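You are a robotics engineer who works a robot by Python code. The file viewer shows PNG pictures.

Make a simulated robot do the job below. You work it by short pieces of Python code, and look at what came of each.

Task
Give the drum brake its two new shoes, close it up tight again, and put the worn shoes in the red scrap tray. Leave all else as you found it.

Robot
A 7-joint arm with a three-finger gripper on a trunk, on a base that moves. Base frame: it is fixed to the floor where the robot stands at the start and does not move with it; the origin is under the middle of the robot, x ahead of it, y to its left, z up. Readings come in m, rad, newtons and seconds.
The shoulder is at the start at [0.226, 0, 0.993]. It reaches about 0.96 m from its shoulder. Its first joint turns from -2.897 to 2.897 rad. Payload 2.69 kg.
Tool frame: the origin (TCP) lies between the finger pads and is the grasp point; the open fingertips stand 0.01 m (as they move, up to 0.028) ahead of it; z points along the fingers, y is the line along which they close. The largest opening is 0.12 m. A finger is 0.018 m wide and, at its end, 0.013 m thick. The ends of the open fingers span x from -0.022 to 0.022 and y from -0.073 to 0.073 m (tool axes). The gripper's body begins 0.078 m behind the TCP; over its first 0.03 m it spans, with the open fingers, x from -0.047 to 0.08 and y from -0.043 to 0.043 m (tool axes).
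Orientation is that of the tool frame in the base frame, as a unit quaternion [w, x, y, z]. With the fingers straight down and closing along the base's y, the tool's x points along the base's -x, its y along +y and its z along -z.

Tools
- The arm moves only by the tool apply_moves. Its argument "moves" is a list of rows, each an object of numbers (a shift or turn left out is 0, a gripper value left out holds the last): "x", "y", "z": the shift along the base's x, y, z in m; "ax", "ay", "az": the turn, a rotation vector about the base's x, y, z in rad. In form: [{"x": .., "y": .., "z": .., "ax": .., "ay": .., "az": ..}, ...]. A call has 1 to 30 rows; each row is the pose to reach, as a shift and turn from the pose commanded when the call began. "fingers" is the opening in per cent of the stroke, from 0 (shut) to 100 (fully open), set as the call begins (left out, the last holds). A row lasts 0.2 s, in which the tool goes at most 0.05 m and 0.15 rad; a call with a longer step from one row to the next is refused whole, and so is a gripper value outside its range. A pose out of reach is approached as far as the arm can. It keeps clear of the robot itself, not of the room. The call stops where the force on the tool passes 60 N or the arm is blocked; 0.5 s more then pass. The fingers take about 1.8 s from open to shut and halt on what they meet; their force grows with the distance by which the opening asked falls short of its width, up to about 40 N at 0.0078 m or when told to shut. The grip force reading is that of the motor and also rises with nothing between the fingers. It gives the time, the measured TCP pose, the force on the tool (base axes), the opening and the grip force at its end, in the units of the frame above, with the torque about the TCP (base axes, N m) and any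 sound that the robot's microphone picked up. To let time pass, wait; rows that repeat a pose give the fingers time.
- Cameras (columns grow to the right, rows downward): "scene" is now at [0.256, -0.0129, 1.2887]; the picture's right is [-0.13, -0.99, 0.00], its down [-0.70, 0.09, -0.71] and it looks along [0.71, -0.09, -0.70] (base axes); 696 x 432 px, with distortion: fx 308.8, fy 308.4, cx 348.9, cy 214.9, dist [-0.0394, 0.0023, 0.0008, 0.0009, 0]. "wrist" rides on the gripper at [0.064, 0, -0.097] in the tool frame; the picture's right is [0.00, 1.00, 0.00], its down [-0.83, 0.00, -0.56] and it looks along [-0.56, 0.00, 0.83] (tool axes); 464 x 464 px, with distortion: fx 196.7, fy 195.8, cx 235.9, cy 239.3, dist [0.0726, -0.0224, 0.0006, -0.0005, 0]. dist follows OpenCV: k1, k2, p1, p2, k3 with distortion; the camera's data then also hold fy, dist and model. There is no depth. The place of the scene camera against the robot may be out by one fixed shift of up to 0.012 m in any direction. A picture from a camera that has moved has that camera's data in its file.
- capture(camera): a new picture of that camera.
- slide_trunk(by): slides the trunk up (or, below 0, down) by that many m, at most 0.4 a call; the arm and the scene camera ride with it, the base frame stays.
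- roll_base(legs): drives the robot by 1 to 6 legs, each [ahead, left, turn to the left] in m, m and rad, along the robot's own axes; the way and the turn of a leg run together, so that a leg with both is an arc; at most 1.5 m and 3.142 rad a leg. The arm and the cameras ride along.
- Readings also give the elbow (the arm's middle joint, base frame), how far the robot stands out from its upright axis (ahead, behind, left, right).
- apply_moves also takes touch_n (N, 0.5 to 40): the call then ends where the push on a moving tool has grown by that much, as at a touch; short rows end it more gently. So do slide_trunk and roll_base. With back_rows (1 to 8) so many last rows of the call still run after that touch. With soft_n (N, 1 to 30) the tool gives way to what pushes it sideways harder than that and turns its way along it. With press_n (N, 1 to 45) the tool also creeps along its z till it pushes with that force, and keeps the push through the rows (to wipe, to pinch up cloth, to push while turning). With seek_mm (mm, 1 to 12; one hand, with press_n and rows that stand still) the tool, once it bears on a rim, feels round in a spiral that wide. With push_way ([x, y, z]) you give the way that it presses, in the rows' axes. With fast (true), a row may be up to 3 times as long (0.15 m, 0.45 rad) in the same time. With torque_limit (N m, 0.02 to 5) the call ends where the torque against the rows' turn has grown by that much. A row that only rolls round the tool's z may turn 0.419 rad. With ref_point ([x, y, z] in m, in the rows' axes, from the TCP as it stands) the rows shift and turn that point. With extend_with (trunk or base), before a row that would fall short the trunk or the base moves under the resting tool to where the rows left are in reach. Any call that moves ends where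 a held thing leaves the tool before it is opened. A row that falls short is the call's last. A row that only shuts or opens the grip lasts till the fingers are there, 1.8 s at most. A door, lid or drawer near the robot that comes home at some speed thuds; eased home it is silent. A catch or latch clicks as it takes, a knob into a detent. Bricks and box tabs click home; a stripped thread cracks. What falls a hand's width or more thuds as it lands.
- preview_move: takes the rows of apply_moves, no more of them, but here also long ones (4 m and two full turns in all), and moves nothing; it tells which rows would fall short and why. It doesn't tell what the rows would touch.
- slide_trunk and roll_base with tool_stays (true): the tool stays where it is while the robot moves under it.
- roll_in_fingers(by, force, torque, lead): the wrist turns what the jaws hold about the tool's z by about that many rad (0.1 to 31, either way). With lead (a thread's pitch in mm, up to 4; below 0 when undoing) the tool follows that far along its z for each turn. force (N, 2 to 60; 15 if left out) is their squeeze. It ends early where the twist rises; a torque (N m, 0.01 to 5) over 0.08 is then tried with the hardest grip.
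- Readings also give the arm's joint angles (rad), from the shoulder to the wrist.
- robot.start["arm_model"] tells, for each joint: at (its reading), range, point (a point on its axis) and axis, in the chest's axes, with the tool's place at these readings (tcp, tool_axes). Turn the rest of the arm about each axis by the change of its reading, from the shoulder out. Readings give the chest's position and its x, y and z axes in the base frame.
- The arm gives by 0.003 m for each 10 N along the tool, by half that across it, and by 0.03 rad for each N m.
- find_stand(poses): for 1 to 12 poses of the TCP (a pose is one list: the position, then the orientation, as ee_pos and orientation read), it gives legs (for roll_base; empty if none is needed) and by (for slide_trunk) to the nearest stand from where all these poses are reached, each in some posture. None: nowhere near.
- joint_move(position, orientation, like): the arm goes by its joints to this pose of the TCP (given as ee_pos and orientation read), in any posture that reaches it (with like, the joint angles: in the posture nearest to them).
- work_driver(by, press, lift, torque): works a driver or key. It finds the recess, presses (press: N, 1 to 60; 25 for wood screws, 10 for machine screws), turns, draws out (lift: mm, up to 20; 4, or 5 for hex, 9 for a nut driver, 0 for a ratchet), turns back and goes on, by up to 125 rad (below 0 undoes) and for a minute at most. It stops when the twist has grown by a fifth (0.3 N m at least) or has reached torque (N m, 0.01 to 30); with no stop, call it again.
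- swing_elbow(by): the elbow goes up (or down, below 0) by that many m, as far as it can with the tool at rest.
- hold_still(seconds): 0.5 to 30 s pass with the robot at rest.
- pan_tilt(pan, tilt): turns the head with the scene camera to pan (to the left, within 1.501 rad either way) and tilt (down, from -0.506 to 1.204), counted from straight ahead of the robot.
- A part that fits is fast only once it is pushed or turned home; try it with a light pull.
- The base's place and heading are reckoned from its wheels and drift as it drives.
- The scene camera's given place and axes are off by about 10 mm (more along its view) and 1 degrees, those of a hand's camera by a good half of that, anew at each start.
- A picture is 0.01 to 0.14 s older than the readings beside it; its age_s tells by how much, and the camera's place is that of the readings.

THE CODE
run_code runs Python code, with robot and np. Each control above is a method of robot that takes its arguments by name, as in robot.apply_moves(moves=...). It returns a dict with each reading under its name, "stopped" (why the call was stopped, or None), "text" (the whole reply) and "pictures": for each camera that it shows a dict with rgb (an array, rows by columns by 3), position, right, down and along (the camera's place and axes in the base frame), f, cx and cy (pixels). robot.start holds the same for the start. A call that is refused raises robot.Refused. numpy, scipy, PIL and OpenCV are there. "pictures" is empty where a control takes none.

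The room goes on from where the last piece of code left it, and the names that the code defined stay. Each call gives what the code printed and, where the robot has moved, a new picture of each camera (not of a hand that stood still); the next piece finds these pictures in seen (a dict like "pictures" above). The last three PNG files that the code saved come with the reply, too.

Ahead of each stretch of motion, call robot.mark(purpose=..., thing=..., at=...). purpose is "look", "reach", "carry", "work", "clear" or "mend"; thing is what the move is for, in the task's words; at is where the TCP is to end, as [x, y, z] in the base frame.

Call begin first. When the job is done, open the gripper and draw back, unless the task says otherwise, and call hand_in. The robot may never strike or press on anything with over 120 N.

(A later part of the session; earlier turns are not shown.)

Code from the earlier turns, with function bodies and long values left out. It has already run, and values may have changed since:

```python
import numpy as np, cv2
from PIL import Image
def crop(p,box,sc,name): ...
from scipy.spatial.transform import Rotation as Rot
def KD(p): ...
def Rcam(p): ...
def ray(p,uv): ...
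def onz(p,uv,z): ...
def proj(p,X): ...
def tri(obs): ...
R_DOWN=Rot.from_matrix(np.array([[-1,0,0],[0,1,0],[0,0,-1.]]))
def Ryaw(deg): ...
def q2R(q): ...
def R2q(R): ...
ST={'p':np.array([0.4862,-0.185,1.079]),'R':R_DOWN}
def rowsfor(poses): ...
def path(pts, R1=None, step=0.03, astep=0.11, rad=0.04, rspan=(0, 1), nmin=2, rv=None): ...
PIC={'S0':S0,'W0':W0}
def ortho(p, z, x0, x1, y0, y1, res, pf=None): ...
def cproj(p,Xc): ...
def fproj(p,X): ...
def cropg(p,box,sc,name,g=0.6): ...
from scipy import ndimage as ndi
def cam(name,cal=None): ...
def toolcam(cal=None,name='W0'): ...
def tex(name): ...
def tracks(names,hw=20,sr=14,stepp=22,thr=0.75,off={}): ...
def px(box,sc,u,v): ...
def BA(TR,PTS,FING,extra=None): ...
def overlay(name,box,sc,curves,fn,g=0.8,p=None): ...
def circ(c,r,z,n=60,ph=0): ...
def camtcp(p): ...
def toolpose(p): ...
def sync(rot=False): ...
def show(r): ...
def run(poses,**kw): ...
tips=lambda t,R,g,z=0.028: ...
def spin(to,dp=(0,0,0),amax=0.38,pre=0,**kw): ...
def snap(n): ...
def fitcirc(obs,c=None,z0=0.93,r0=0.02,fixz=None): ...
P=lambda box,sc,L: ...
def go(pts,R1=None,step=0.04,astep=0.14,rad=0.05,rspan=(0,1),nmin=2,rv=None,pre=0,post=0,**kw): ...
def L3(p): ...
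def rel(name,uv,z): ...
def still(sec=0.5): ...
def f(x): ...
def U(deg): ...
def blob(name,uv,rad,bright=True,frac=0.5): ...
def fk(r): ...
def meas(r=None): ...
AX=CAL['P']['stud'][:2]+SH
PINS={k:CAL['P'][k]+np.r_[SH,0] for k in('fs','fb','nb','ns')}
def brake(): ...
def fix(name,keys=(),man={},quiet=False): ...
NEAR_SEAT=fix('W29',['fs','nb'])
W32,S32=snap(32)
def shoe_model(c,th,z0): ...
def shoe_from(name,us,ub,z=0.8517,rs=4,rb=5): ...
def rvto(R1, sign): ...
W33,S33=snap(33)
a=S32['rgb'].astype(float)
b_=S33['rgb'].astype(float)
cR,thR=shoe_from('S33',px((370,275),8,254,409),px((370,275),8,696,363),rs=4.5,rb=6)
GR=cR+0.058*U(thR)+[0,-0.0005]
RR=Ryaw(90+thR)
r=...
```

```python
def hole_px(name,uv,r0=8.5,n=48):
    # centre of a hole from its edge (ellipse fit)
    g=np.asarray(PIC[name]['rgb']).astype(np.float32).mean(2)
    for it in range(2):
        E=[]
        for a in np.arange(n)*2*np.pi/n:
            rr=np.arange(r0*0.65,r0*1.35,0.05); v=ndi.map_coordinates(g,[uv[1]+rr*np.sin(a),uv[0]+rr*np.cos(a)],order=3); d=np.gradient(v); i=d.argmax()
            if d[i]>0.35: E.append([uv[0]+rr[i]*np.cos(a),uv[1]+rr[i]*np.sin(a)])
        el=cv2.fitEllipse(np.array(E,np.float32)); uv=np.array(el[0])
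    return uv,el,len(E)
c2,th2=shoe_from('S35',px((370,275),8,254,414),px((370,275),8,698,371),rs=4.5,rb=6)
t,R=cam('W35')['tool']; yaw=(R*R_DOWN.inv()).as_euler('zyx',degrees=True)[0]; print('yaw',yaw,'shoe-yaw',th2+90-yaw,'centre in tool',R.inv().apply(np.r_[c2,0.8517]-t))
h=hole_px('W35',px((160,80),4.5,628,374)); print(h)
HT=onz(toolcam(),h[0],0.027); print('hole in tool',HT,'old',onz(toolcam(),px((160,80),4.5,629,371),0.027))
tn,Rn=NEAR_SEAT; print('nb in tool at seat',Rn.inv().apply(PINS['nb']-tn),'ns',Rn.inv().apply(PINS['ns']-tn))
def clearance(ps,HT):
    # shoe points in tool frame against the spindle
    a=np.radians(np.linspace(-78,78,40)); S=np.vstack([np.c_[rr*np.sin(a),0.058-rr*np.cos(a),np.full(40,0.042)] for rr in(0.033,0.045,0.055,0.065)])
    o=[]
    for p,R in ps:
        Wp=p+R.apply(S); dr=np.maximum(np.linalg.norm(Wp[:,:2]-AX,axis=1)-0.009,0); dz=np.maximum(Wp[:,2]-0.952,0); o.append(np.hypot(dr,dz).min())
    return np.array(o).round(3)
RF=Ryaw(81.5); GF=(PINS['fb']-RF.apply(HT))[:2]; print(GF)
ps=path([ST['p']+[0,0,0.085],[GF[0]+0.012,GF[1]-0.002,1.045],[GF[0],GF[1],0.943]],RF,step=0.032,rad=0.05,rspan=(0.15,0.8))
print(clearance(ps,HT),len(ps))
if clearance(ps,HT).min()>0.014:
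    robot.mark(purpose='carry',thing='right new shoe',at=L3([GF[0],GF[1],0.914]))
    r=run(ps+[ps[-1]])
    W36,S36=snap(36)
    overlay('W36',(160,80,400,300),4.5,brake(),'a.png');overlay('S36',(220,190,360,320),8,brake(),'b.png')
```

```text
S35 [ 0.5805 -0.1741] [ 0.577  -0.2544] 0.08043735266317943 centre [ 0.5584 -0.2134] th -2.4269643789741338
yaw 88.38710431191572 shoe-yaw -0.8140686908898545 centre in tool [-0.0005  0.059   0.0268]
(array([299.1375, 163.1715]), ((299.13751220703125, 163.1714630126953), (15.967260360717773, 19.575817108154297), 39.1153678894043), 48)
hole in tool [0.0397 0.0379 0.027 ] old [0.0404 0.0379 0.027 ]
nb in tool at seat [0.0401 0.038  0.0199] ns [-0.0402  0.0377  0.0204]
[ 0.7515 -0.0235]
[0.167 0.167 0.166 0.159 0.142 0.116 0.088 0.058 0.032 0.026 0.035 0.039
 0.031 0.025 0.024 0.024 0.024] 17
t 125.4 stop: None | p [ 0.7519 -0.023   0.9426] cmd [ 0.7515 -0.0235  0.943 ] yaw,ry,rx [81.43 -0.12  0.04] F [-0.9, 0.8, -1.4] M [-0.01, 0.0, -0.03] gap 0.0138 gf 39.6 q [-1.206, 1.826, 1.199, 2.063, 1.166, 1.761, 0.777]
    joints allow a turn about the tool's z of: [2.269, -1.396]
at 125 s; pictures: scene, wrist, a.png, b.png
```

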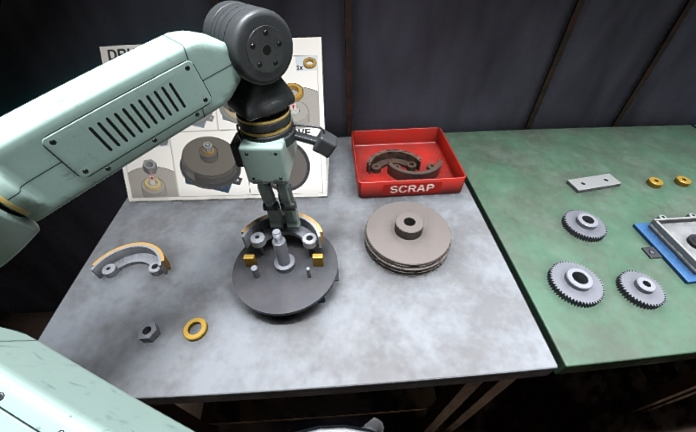

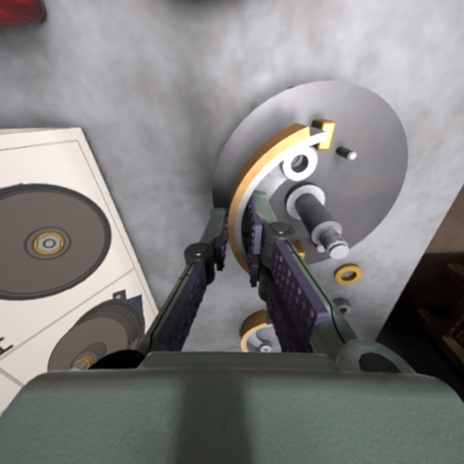

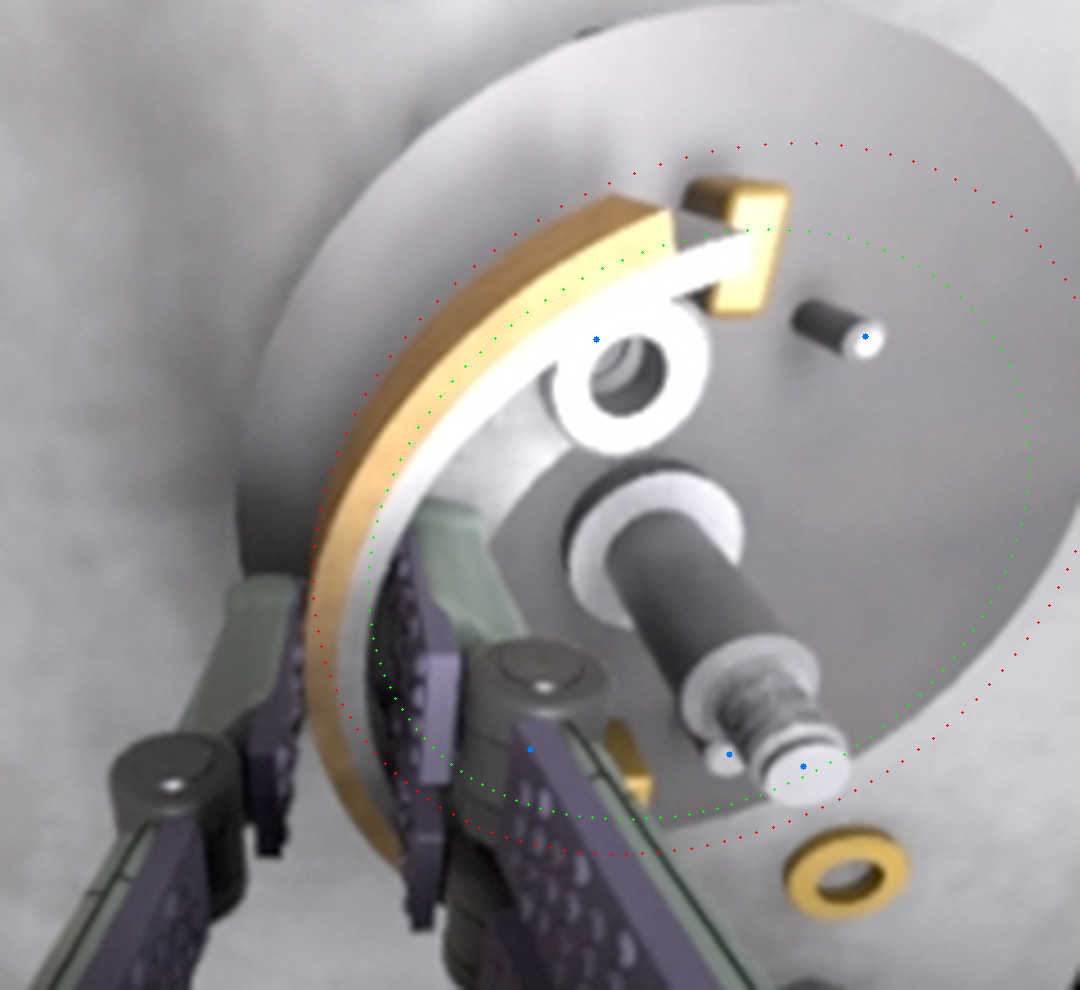

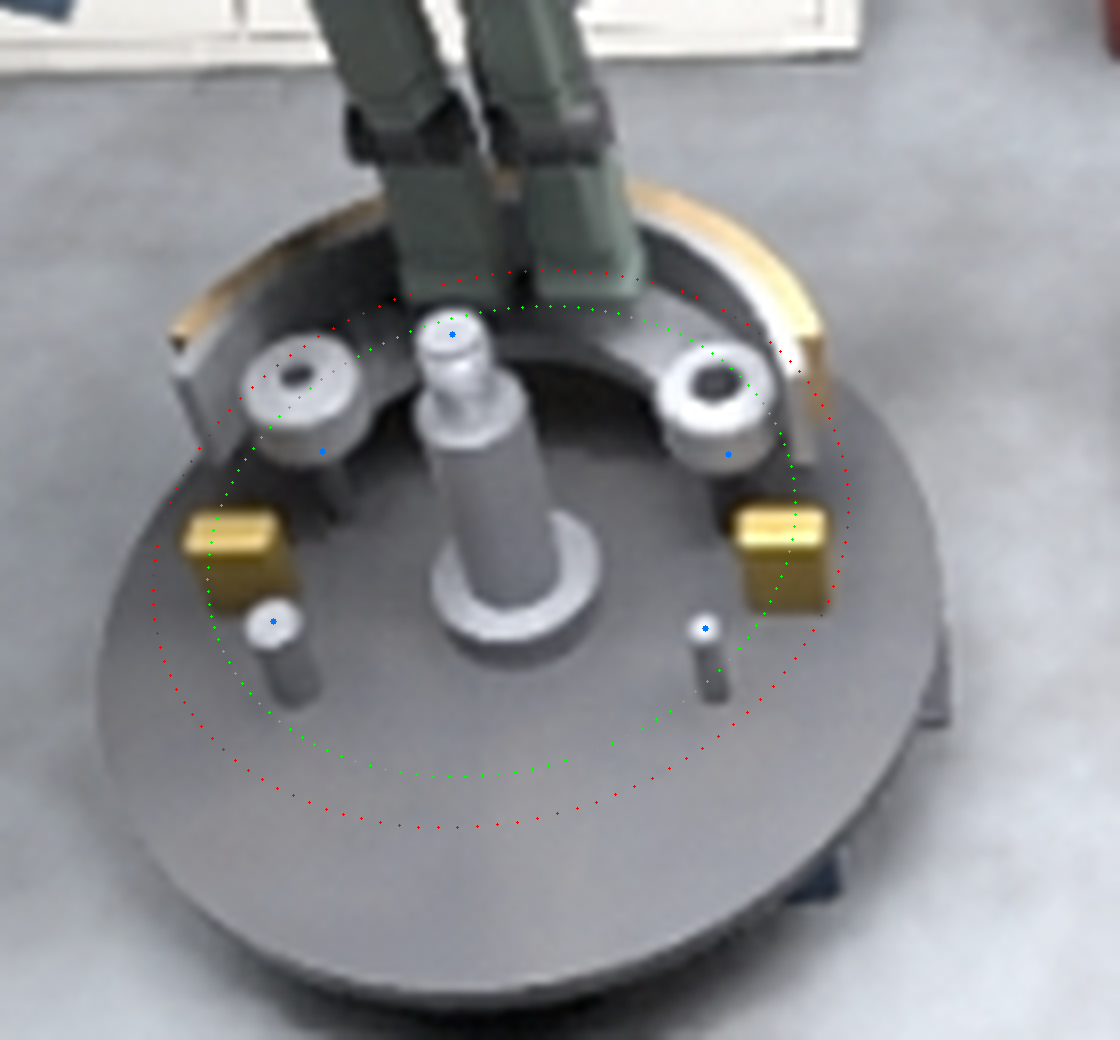

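```python
wb=(160,80); sb=(220,190)
t,R=fix('W36',['ns','stud'],man={'nb':px(wb,4.5,727,756)})
h=hole_px('W36',px(wb,4.5,628,374)); HT=onz(toolcam(),h[0],0.027); print(h,HT)
print('wrist: big hole - pin',(t+R.apply(HT)-PINS['fb']))
zh=t[2]-0.027
for k,uv,rd in(('fs',(296,375),4),('fb',(716,382),5.5)):
    q=onz(cam('S36'),blob('S36',px(sb,8,*uv),rd,bright=False),zh); print(k,'hole-pin',q-PINS[k])
for k,uv,rd in(('nb',(273,622),5.5),('ns',(705,629),4)):
    q=onz(cam('S36'),blob('S36',px(sb,8,*uv),rd,frac=0.6),0.894); print(k,'seen-pin',q-PINS[k])
```

```text
W36 corr [ 0.0005 -0.0008 -0.0006  0.001   0.001   0.0009] res px [ 1.14  0.69 -0.14 -0.08 -0.6  -0.41] tool [ 0.7524 -0.0238  0.942 ] [81.6  -0.03  0.06]
(array([299.2094, 163.2017]), ((299.2093505859375, 163.20172119140625), (15.617340087890625, 19.416786193847656), 38.867271423339844), 48) [0.0397 0.038  0.027 ]
wrist: big hole - pin [ 0.0009 -0.0004  0.0212]
fs hole-pin [0.0014 0.0004 0.0214]
fb hole-pin [0.0003 0.0001 0.0213]
nb seen-pin [-0.0004  0.0002 -0.0002]
ns seen-pin [0.     0.0003 0.0002]
at 125 s; pictures: none, as the robot has not moved
```

```python
RF=Ryaw(82.15); p0=ST['p']+[-0.0011,0.0004,0]
ps=[(p0+[0,0,-dz],RF) for dz in [0.001,0.0025,0.0045,0.0065,0.0085,0.011,0.014,0.018,0.022,0.025,0.028,0.0305,0.033]]
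robot.mark(purpose='carry',thing='right new shoe',at=L3([p0[0],p0[1],0.914]))
r=run(ps,touch_n=7)
W37,S37=snap(37)
overlay('W37',(160,80,400,300),4.5,brake(),'a.png',g=1.2);overlay('S37',(220,190,360,320),8,brake(),'b.png')
```

```text
t 128.6 stop: stopped in row 13: the force on the tool changed by as much as was asked; the commanded pose now lies on the row's line, as far along as the tool got | p [ 0.7513 -0.0225  0.9146] cmd [ 0.7513 -0.0225  0.9146] yaw,ry,rx [81.98 -0.04 -0.14] F [0.1, 0.5, 1.1] M [-0.1, 0.01, -0.01] gap 0.0138 gf 39.9 q [-1.215, 1.791, 1.25, 2.103, 1.215, 1.723, 0.759]
    joints allow a turn about the tool's z of: [2.269, -1.745]
    stopped in row 13: the force on the tool changed by as much as was asked; the commanded pose now lies on the row's line, as far along as the tool got
at 129 s; pictures: scene, wrist, a.png, b.png
```

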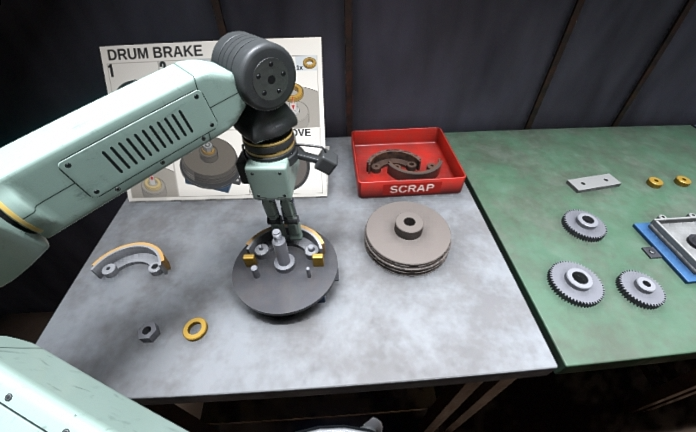

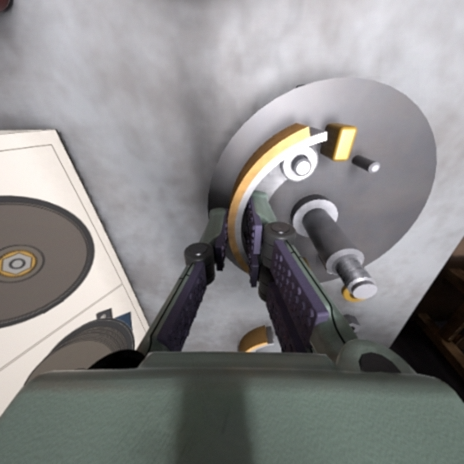

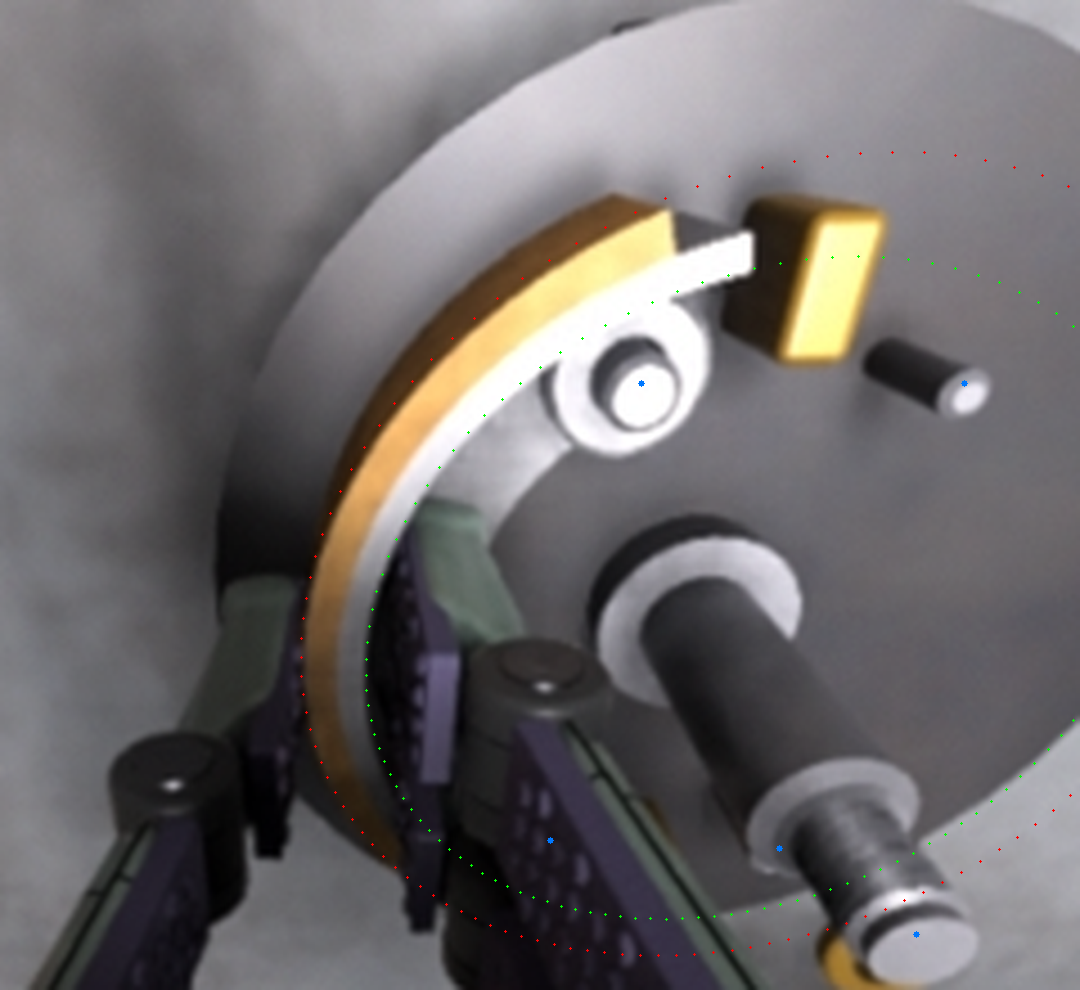

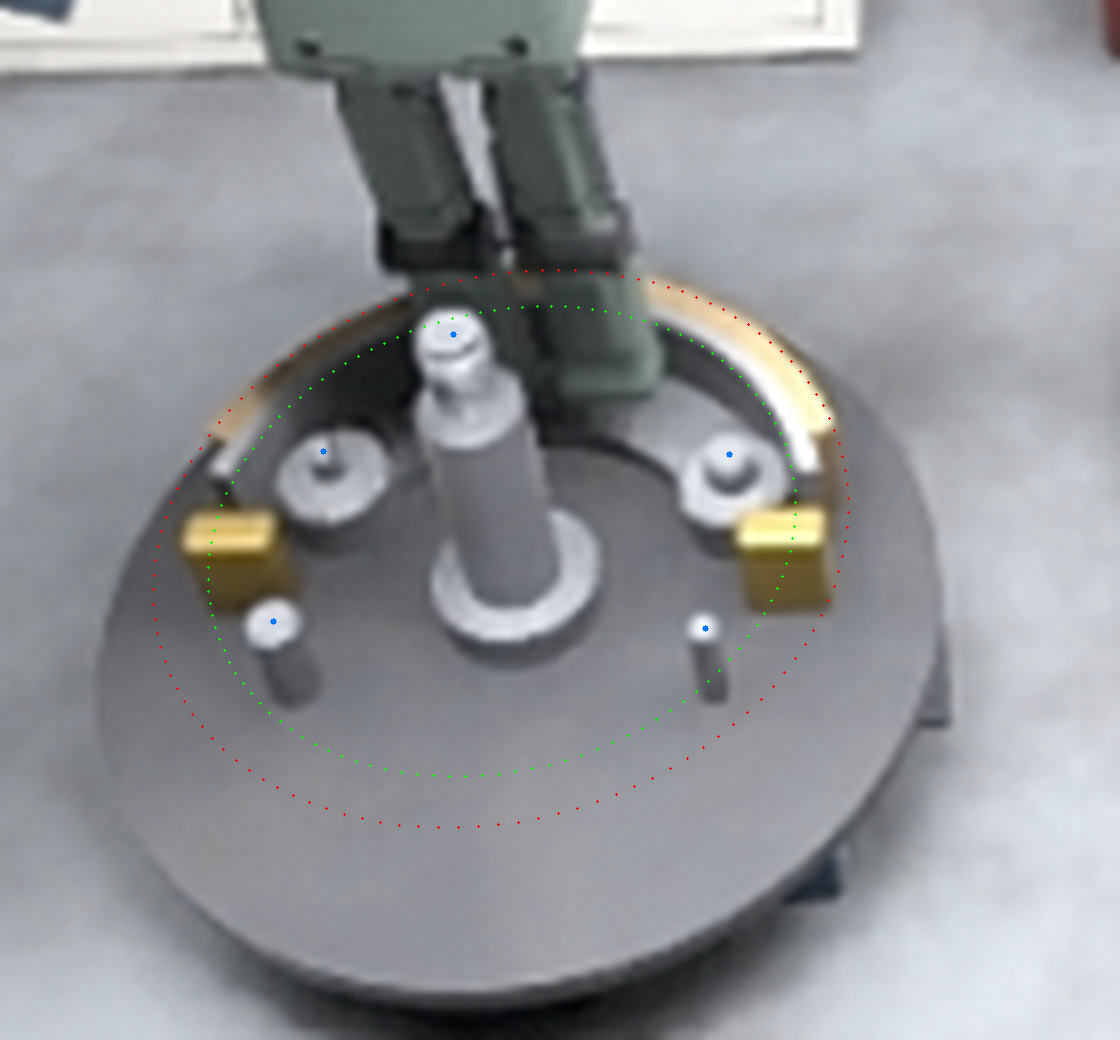

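```python
cL,thL=shoe_from('S37',px((80,225),9,258,393),px((80,225),9,676,375),rs=3.5,rb=4.5)
robot.mark(purpose='clear',thing='right new shoe',at=L3(ST['p']))
r=run([(ST['p'].copy(),ST['R'])],fingers=22)
GL=cL+0.0585*U(thL); RL=Ryaw(90+thL+0.4); ST['R']=RF
robot.mark(purpose='reach',thing='left new shoe',at=L3([GL[0],GL[1],0.880]))
r=go([ST['p']+[0,0,0.06],[GL[0],GL[1],0.955],[GL[0],GL[1],0.903]],RL,step=0.036,rad=0.04,rspan=(0.2,0.8),post=1)
W38,S38=snap(38)
overlay('W38',(160,80,400,300),4.5,shoe_model(cL,thL,0.8367),'a.png',g=1.2);overlay('S38',(220,190,360,320),8,brake(),'b.png')
```

```text
S37 [0.7432 0.2888] [0.7369 0.2088] 0.08022154431818311 centre [0.7197 0.2504] th -4.499783241081261
t 129.4 stop: None | p [ 0.7513 -0.0232  0.9146] cmd [ 0.7513 -0.0225  0.9146] yaw,ry,rx [82.01 -0.08 -0.18] F [-1.2, 0.5, -0.2] M [0.0, 0.0, 0.0] gap 0.0261 gf 0.0 q [-1.213, 1.791, 1.25, 2.103, 1.215, 1.723, 0.756]
    mean force: [0.48, -0.06, 0.42]
    joints allow a turn about the tool's z of: [2.269, -1.745]
t 132.4 stop: None | p [0.7779 0.2462 0.9014] cmd [0.778  0.2458 0.903 ] yaw,ry,rx [85.71  0.16  0.13] F [-0.5, 0.0, -0.4] M [0.02, 0.0, -0.03] gap 0.0261 gf 0.0 q [-1.501, 1.766, 1.381, 1.658, 1.358, 1.742, 1.452]
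    joints allow a turn about the tool's z of: [1.571, -2.443]
at 132 s; pictures: scene, wrist, a.png, b.png
```

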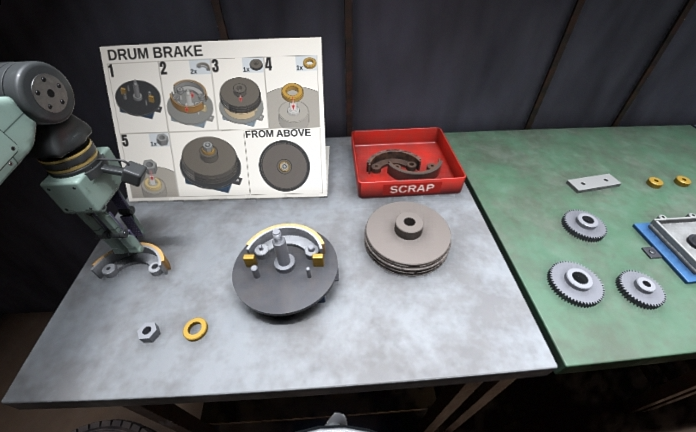

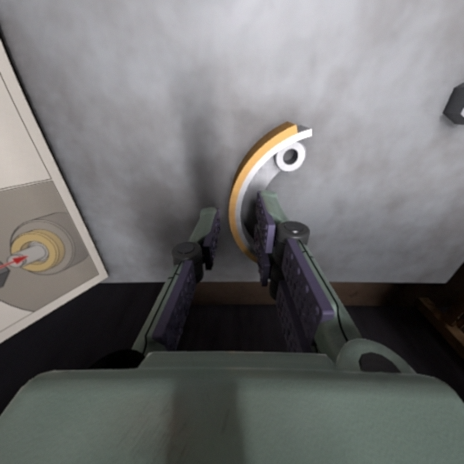

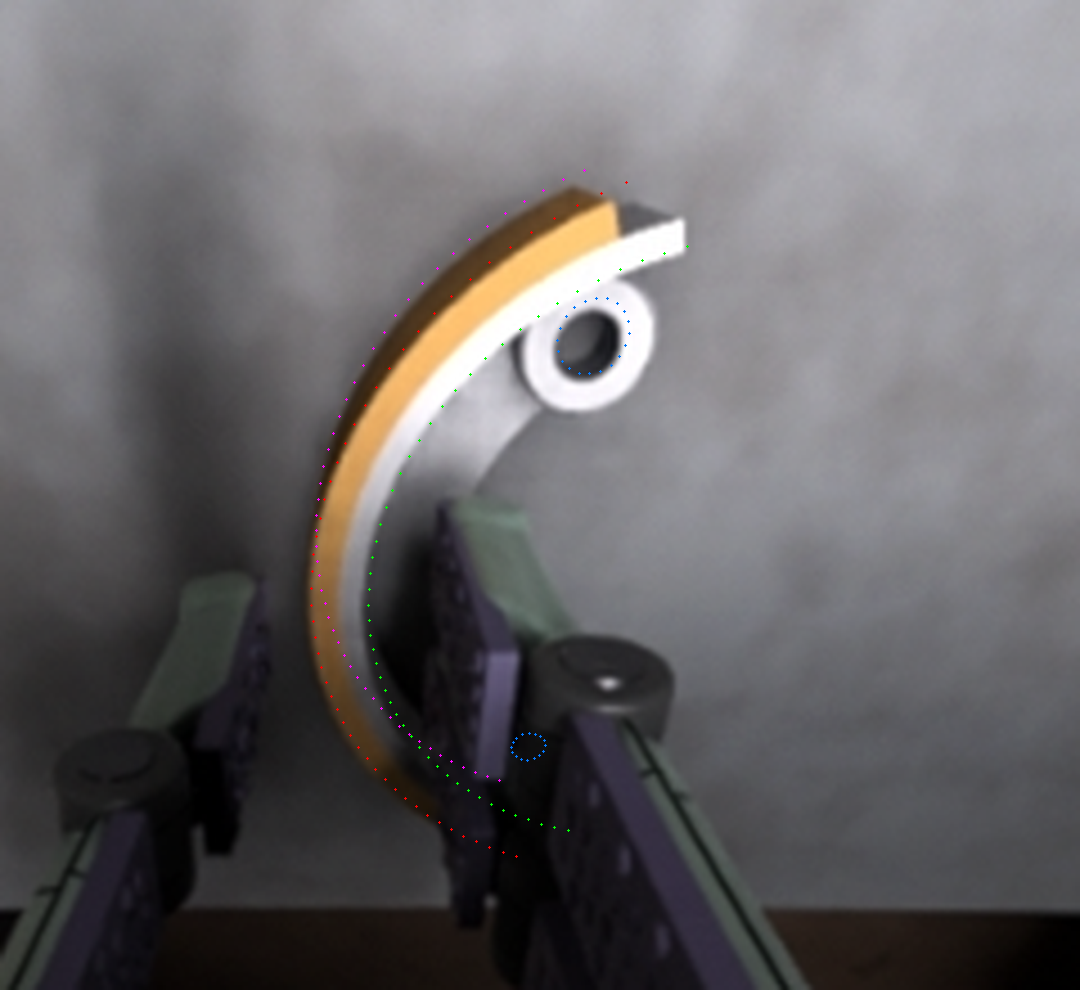

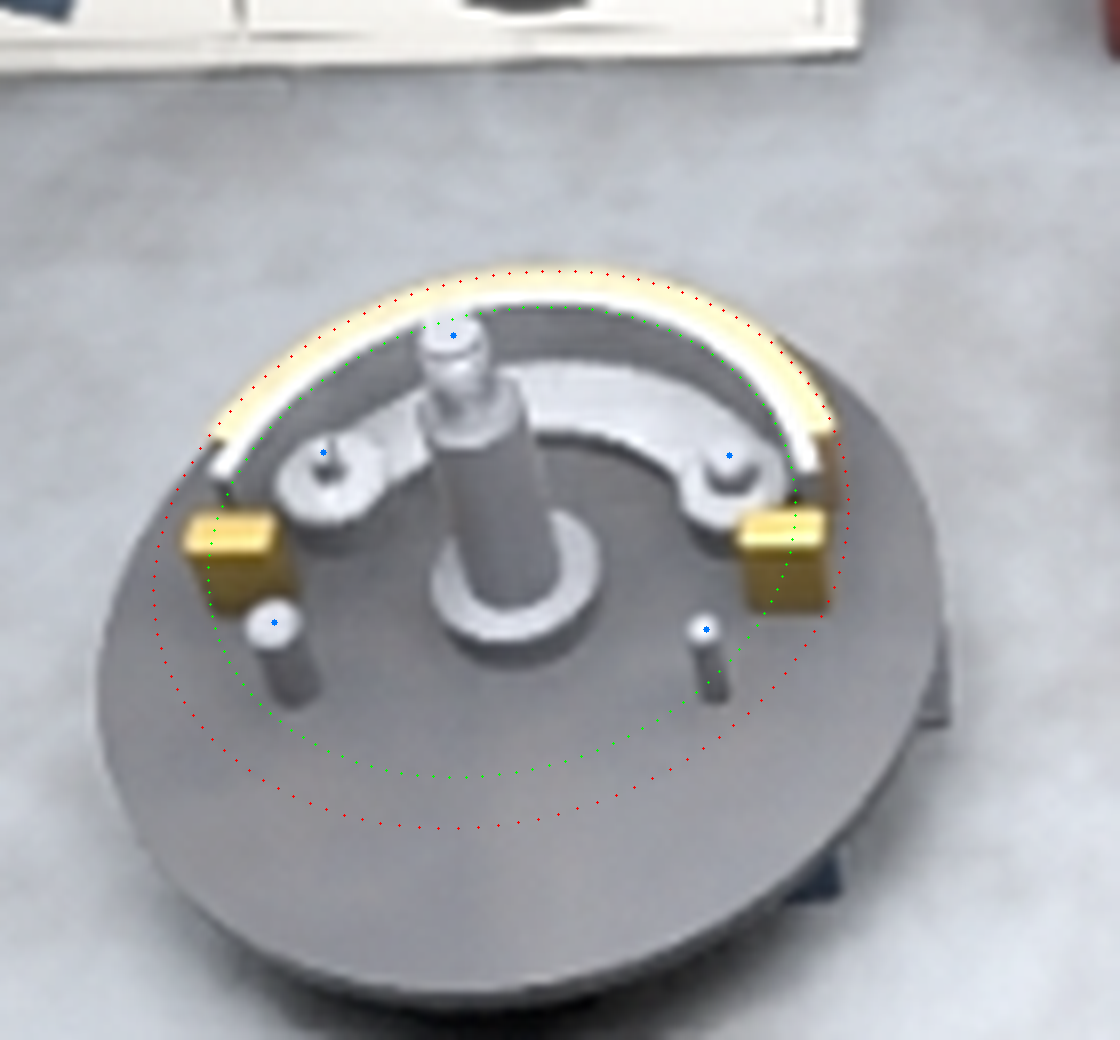

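```python
r=go([GL[0]+0.0002,GL[1]+0.0013,0.880],RL,step=0.006,touch_n=4)
if r['stopped'] is None:
    r=run([(ST['p'].copy(),ST['R'])]*2,fingers=0)
W39,S39=snap(39)
overlay('W39',(160,80,400,300),4.5,shoe_model(cL,thL,0.8367),'a.png',g=1.2)
overlay('S39',(80,225,190,295),9,shoe_model(cL,thL,0.8367),'b.png',g=1)
h=hole_px('W39',px(wb,4.5,628,374)); HT=onz(toolcam(),h[0],0.027); print(h,HT)
RN=Ryaw(262.0); GN=(PINS['nb']-RN.apply(HT))[:2]; print(GN)
ps=path([ST['p']+[-0.005,0,0.10],[GN[0]-0.008,GN[1]+0.03,1.04],[GN[0],GN[1],0.985],[GN[0],GN[1],0.943]],RN,step=0.032,astep=0.148,rad=0.05,rspan=(0.02,0.98),rv=rvto(RN,1))
print(clearance(ps,HT),len(ps))
print(robot.preview_move(moves=rowsfor(ps[::2]+[ps[-1]]))['text'])
```

```text
t 134.0 stop: None | p [0.7774 0.2472 0.8802] cmd [0.7782 0.2471 0.88  ] yaw,ry,rx [85.68  0.12  0.12] F [-0.3, 0.1, -0.9] M [-0.01, -0.01, -0.04] gap 0.0261 gf 0.0 q [-1.508, 1.738, 1.408, 1.679, 1.386, 1.714, 1.449]
    joints allow a turn about the tool's z of: [1.571, -3.142]
t 135.1 stop: None | p [0.7773 0.2478 0.8799] cmd [0.7782 0.2471 0.88  ] yaw,ry,rx [85.69  0.07  0.17] F [0.6, -0.7, -0.5] M [-0.01, -0.02, -0.03] gap 0.0138 gf 39.5 q [-1.51, 1.738, 1.408, 1.681, 1.388, 1.712, 1.449]
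    mean force: [-0.03, 0.06, -0.02]
    joints allow a turn about the tool's z of: [1.571, -3.142]
(array([298.9031, 162.6221]), ((298.90313720703125, 162.6221466064453), (15.668685913085938, 19.34185218811035), 41.00492858886719), 48) [0.04   0.0377 0.027 ]
[ 0.6372 -0.006 ]
[0.195 0.193 0.191 0.189 0.187 0.185 0.181 0.174 0.163 0.152 0.14  0.125
 0.11  0.097 0.085 0.072 0.06  0.054 0.052 0.049 0.043 0.031 0.019 0.013
 0.015 0.018 0.021 0.024 0.024] 29
every row is in reach
at 135 s; pictures: scene, wrist, a.png, b.png
```

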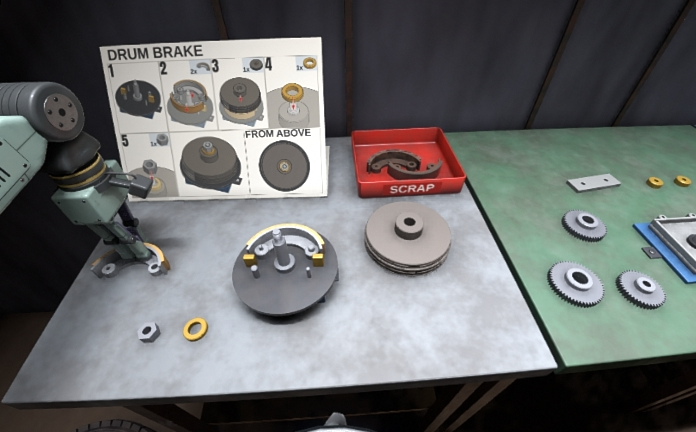

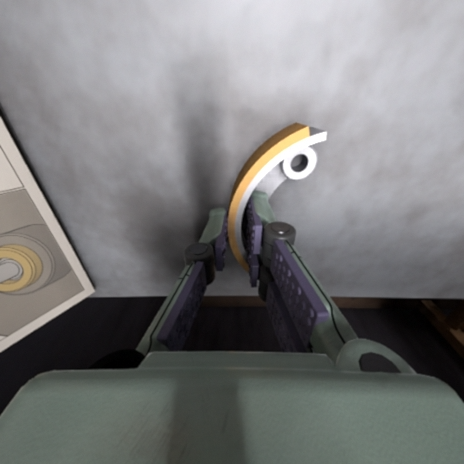

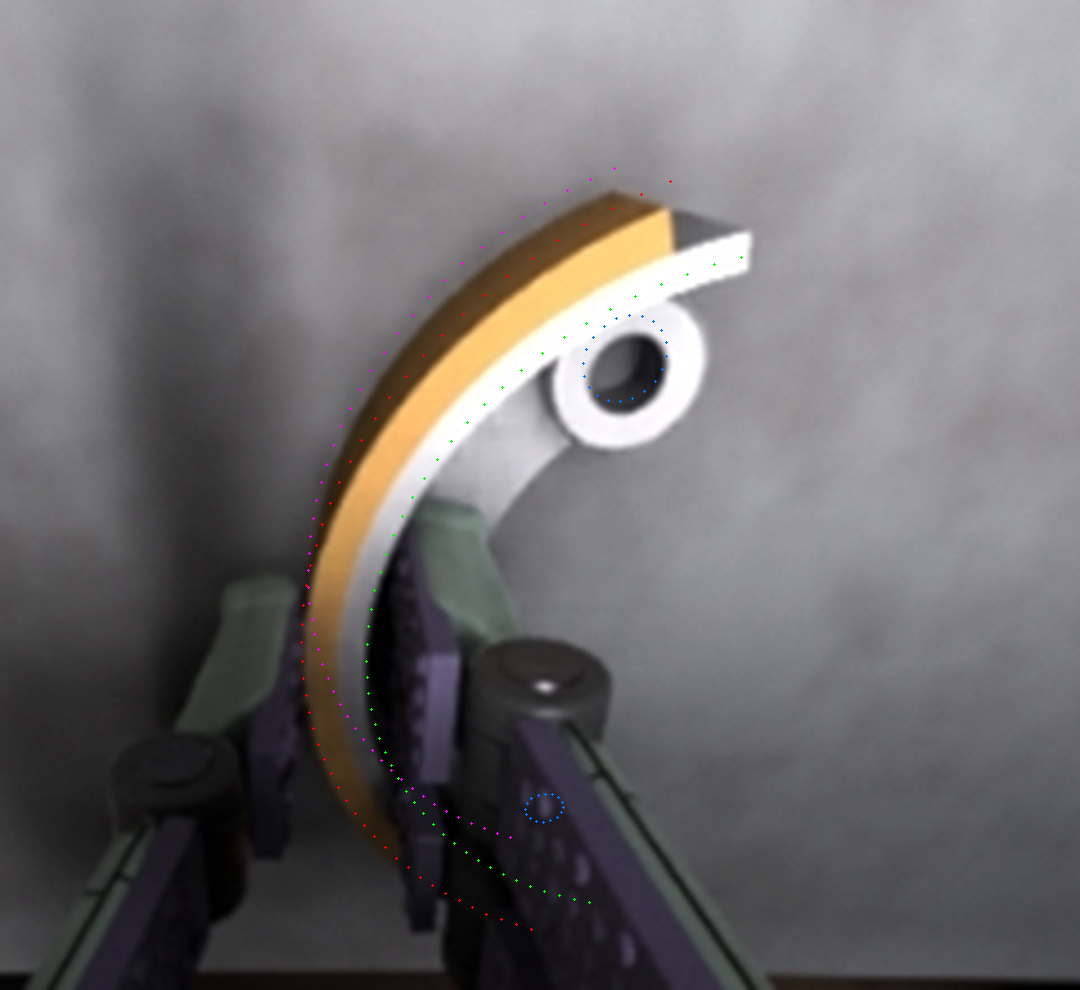

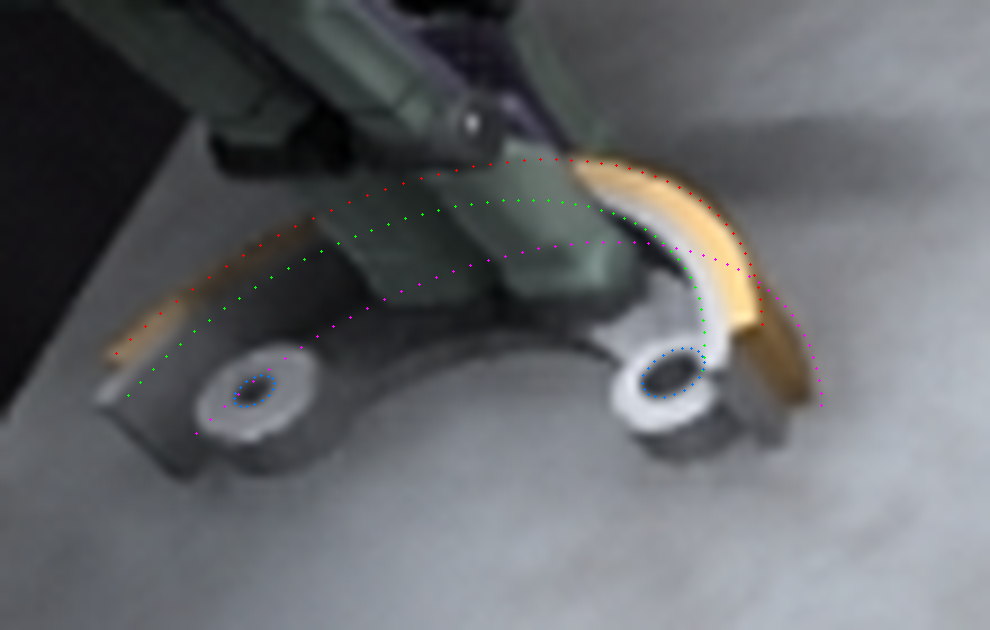

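```python
rv=rvto(RN,1)
ps=path([ST['p']+[-0.005,0,0.09],[GN[0]-0.01,GN[1]+0.05,1.02],[GN[0],GN[1],0.995],[GN[0],GN[1],0.943]],None,step=0.032,rad=0.05,nmin=28)
inc=np.r_[0.3,0.7,np.ones(20),0.7,0.3,np.zeros(4)]; wv=np.cumsum(inc)/inc.sum()
ps=[(p,Rot.from_rotvec(rv*k)*ST['R']) for (p,_),k in zip(ps,wv)]
cl=clearance(ps,HT); print(cl,len(ps),np.linalg.norm(rv)/inc.sum())
pv=robot.preview_move(moves=rowsfor(ps))['text']; print(pv)
if cl.min()>0.015 and 'every row' in pv:
    robot.mark(purpose='carry',thing='left new shoe',at=L3([GN[0],GN[1],0.914]))
    r=run(ps+[ps[-1]])
    W40,S40=snap(40)
    overlay('W40',(160,80,400,300),4.5,brake(),'a.png',g=1.1);overlay('S40',(220,200,360,330),8,brake(),'b.png')
```

```text
[0.194 0.191 0.188 0.188 0.188 0.188 0.185 0.18  0.169 0.155 0.142 0.127
 0.108 0.089 0.072 0.058 0.048 0.041 0.038 0.034 0.028 0.021 0.019 0.022
 0.023 0.024 0.024 0.024] 28 0.13970550134569087
every row is in reach
t 141.1 stop: None | p [ 0.6373 -0.0065  0.9433] cmd [ 0.6372 -0.006   0.943 ] yaw,ry,rx [-98.23   0.04   0.21] F [-0.9, 0.4, -1.4] M [0.05, 0.02, -0.01] gap 0.0138 gf 40.1 q [-1.55, 1.911, 1.056, 2.375, 0.969, 1.655, -2.367]
    joints allow a turn about the tool's z of: [5.585, -0.175]
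at 141 s; pictures: scene, wrist, a.png, b.png
```

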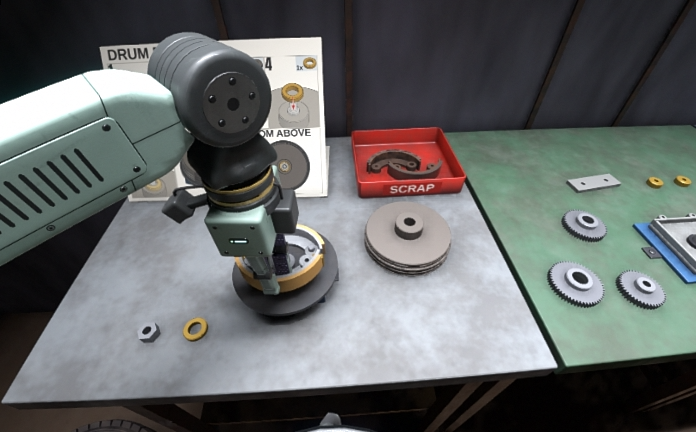

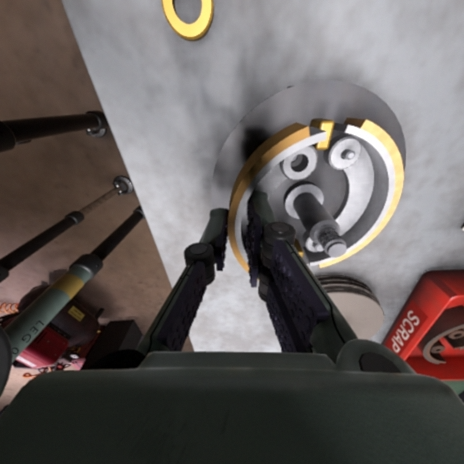

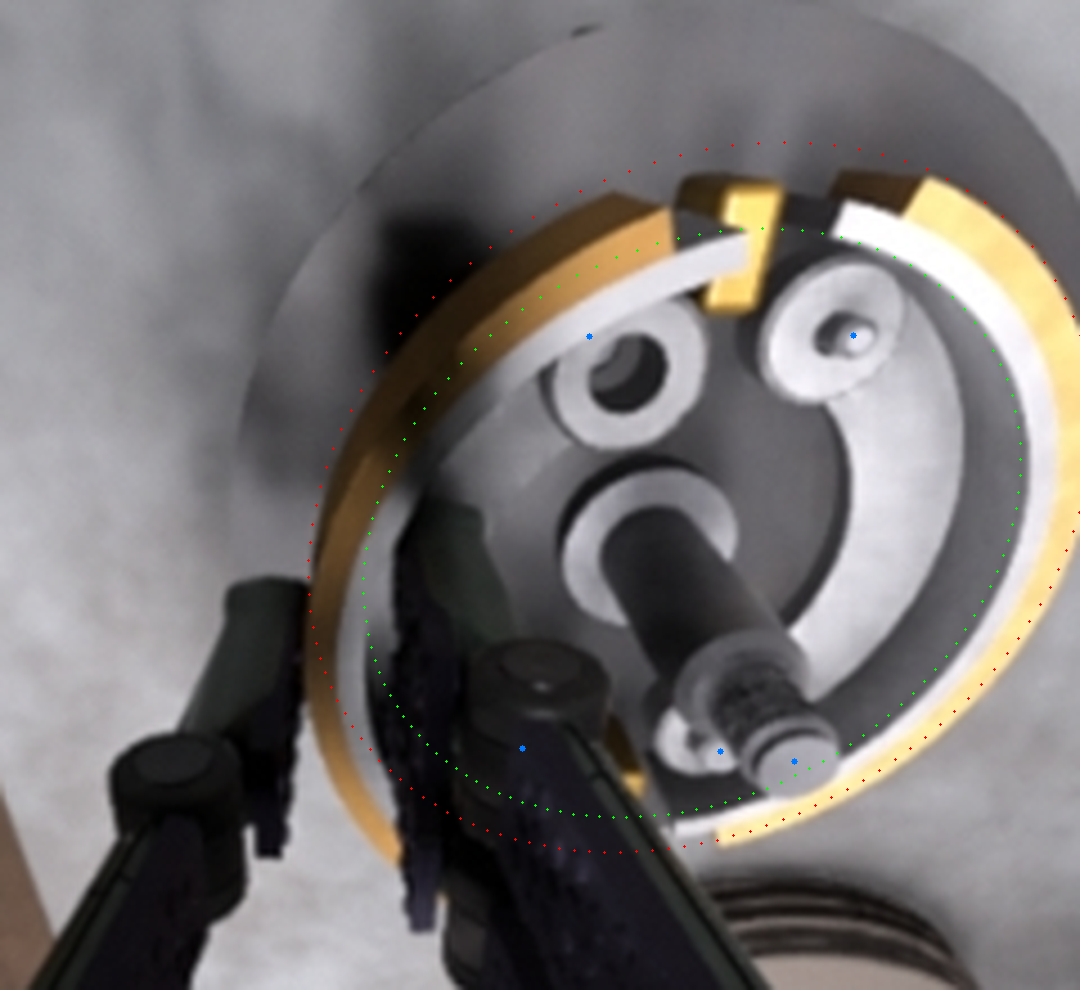

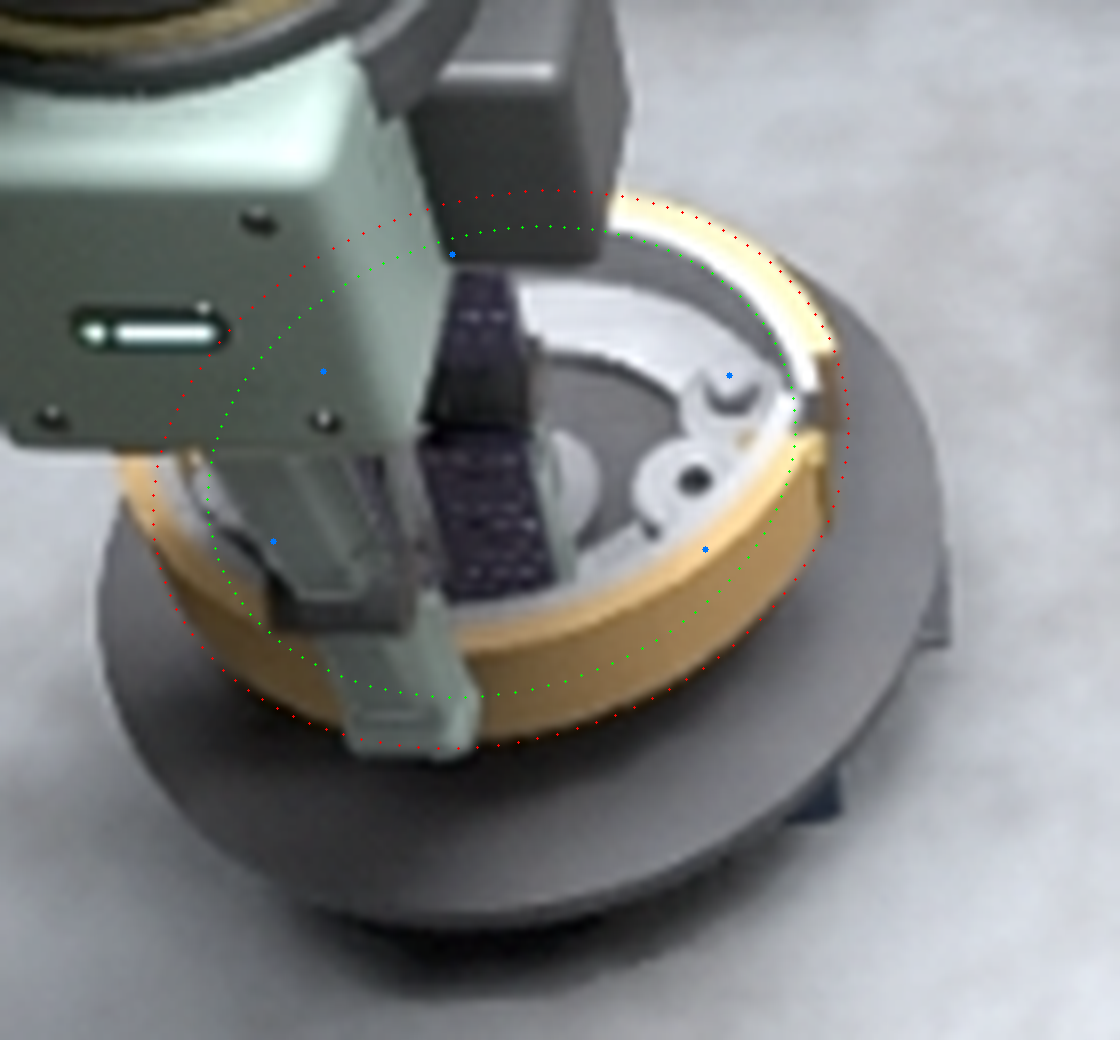

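```python
t,R=fix('W40',man={'fs':px(wb,4.5,856,337),'stud':px(wb,4.5,797,766),'fb':px(wb,4.5,718,753)})
h=hole_px('W40',px(wb,4.5,628,374)); HT=onz(toolcam(),h[0],0.0275); print(h,HT)
e1=t+R.apply(HT)-PINS['nb']; print('wrist: big hole - pin',e1)
q=onz(cam('S40'),blob('S40',px((220,200),8,694,481),4,bright=False),t[2]-0.0275); print('small hole-pin',q-PINS['ns'])
```

```text
W40 corr [ 0.0001  0.     -0.0007 -0.0004 -0.0003  0.0006] res px [-0.21  0.04 -0.23 -0.16  0.66  0.13] tool [ 0.6376 -0.0065  0.9426] [-98.1    0.02   0.16]
(array([299.3975, 162.7991]), ((299.39752197265625, 162.7991485595703), (14.844695091247559, 19.910358428955078), 41.60582733154297), 48) [0.0398 0.0382 0.0275]
wrist: big hole - pin [ 0.0009 -0.0008  0.021 ]
small hole-pin [-0.0003 -0.0004  0.0213]
at 141 s; pictures: none, as the robot has not moved
```

```python
RN=Ryaw(262.45); p0=ST['p']+[-0.0003,0.0002,0]
ps=[(p0+[0,0,-dz],RN) for dz in [0.001,0.0025,0.0045,0.0065,0.0085,0.011,0.014,0.018,0.022,0.025,0.028,0.0305,0.033]]
robot.mark(purpose='carry',thing='left new shoe',at=L3([p0[0],p0[1],0.915]))
r=run(ps,touch_n=7)
W41,S41=snap(41)
overlay('W41',(160,80,460,320),3.8,brake(),'a.png',g=1.1);overlay('S41',(220,200,360,330),8,brake(),'b.png')
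```

```text
t 144.3 stop: stopped in row 13: the force on the tool changed by as much as was asked; the commanded pose now lies on the row's line, as far along as the tool got | p [ 0.6369 -0.0058  0.9158] cmd [ 0.6369 -0.0058  0.9158] yaw,ry,rx [-97.8   -0.01  -0.12] F [-0.1, 0.8, 0.5] M [0.0, 0.03, 0.0] gap 0.0138 gf 39.6 q [-1.557, 1.888, 1.124, 2.421, 1.03, 1.606, -2.381]
    joints allow a turn about the tool's z of: [5.585, -0.349]
    stopped in row 13: the force on the tool changed by as much as was asked; the commanded pose now lies on the row's line, as far along as the tool got
at 144 s; pictures: scene, wrist, a.png, b.png
```

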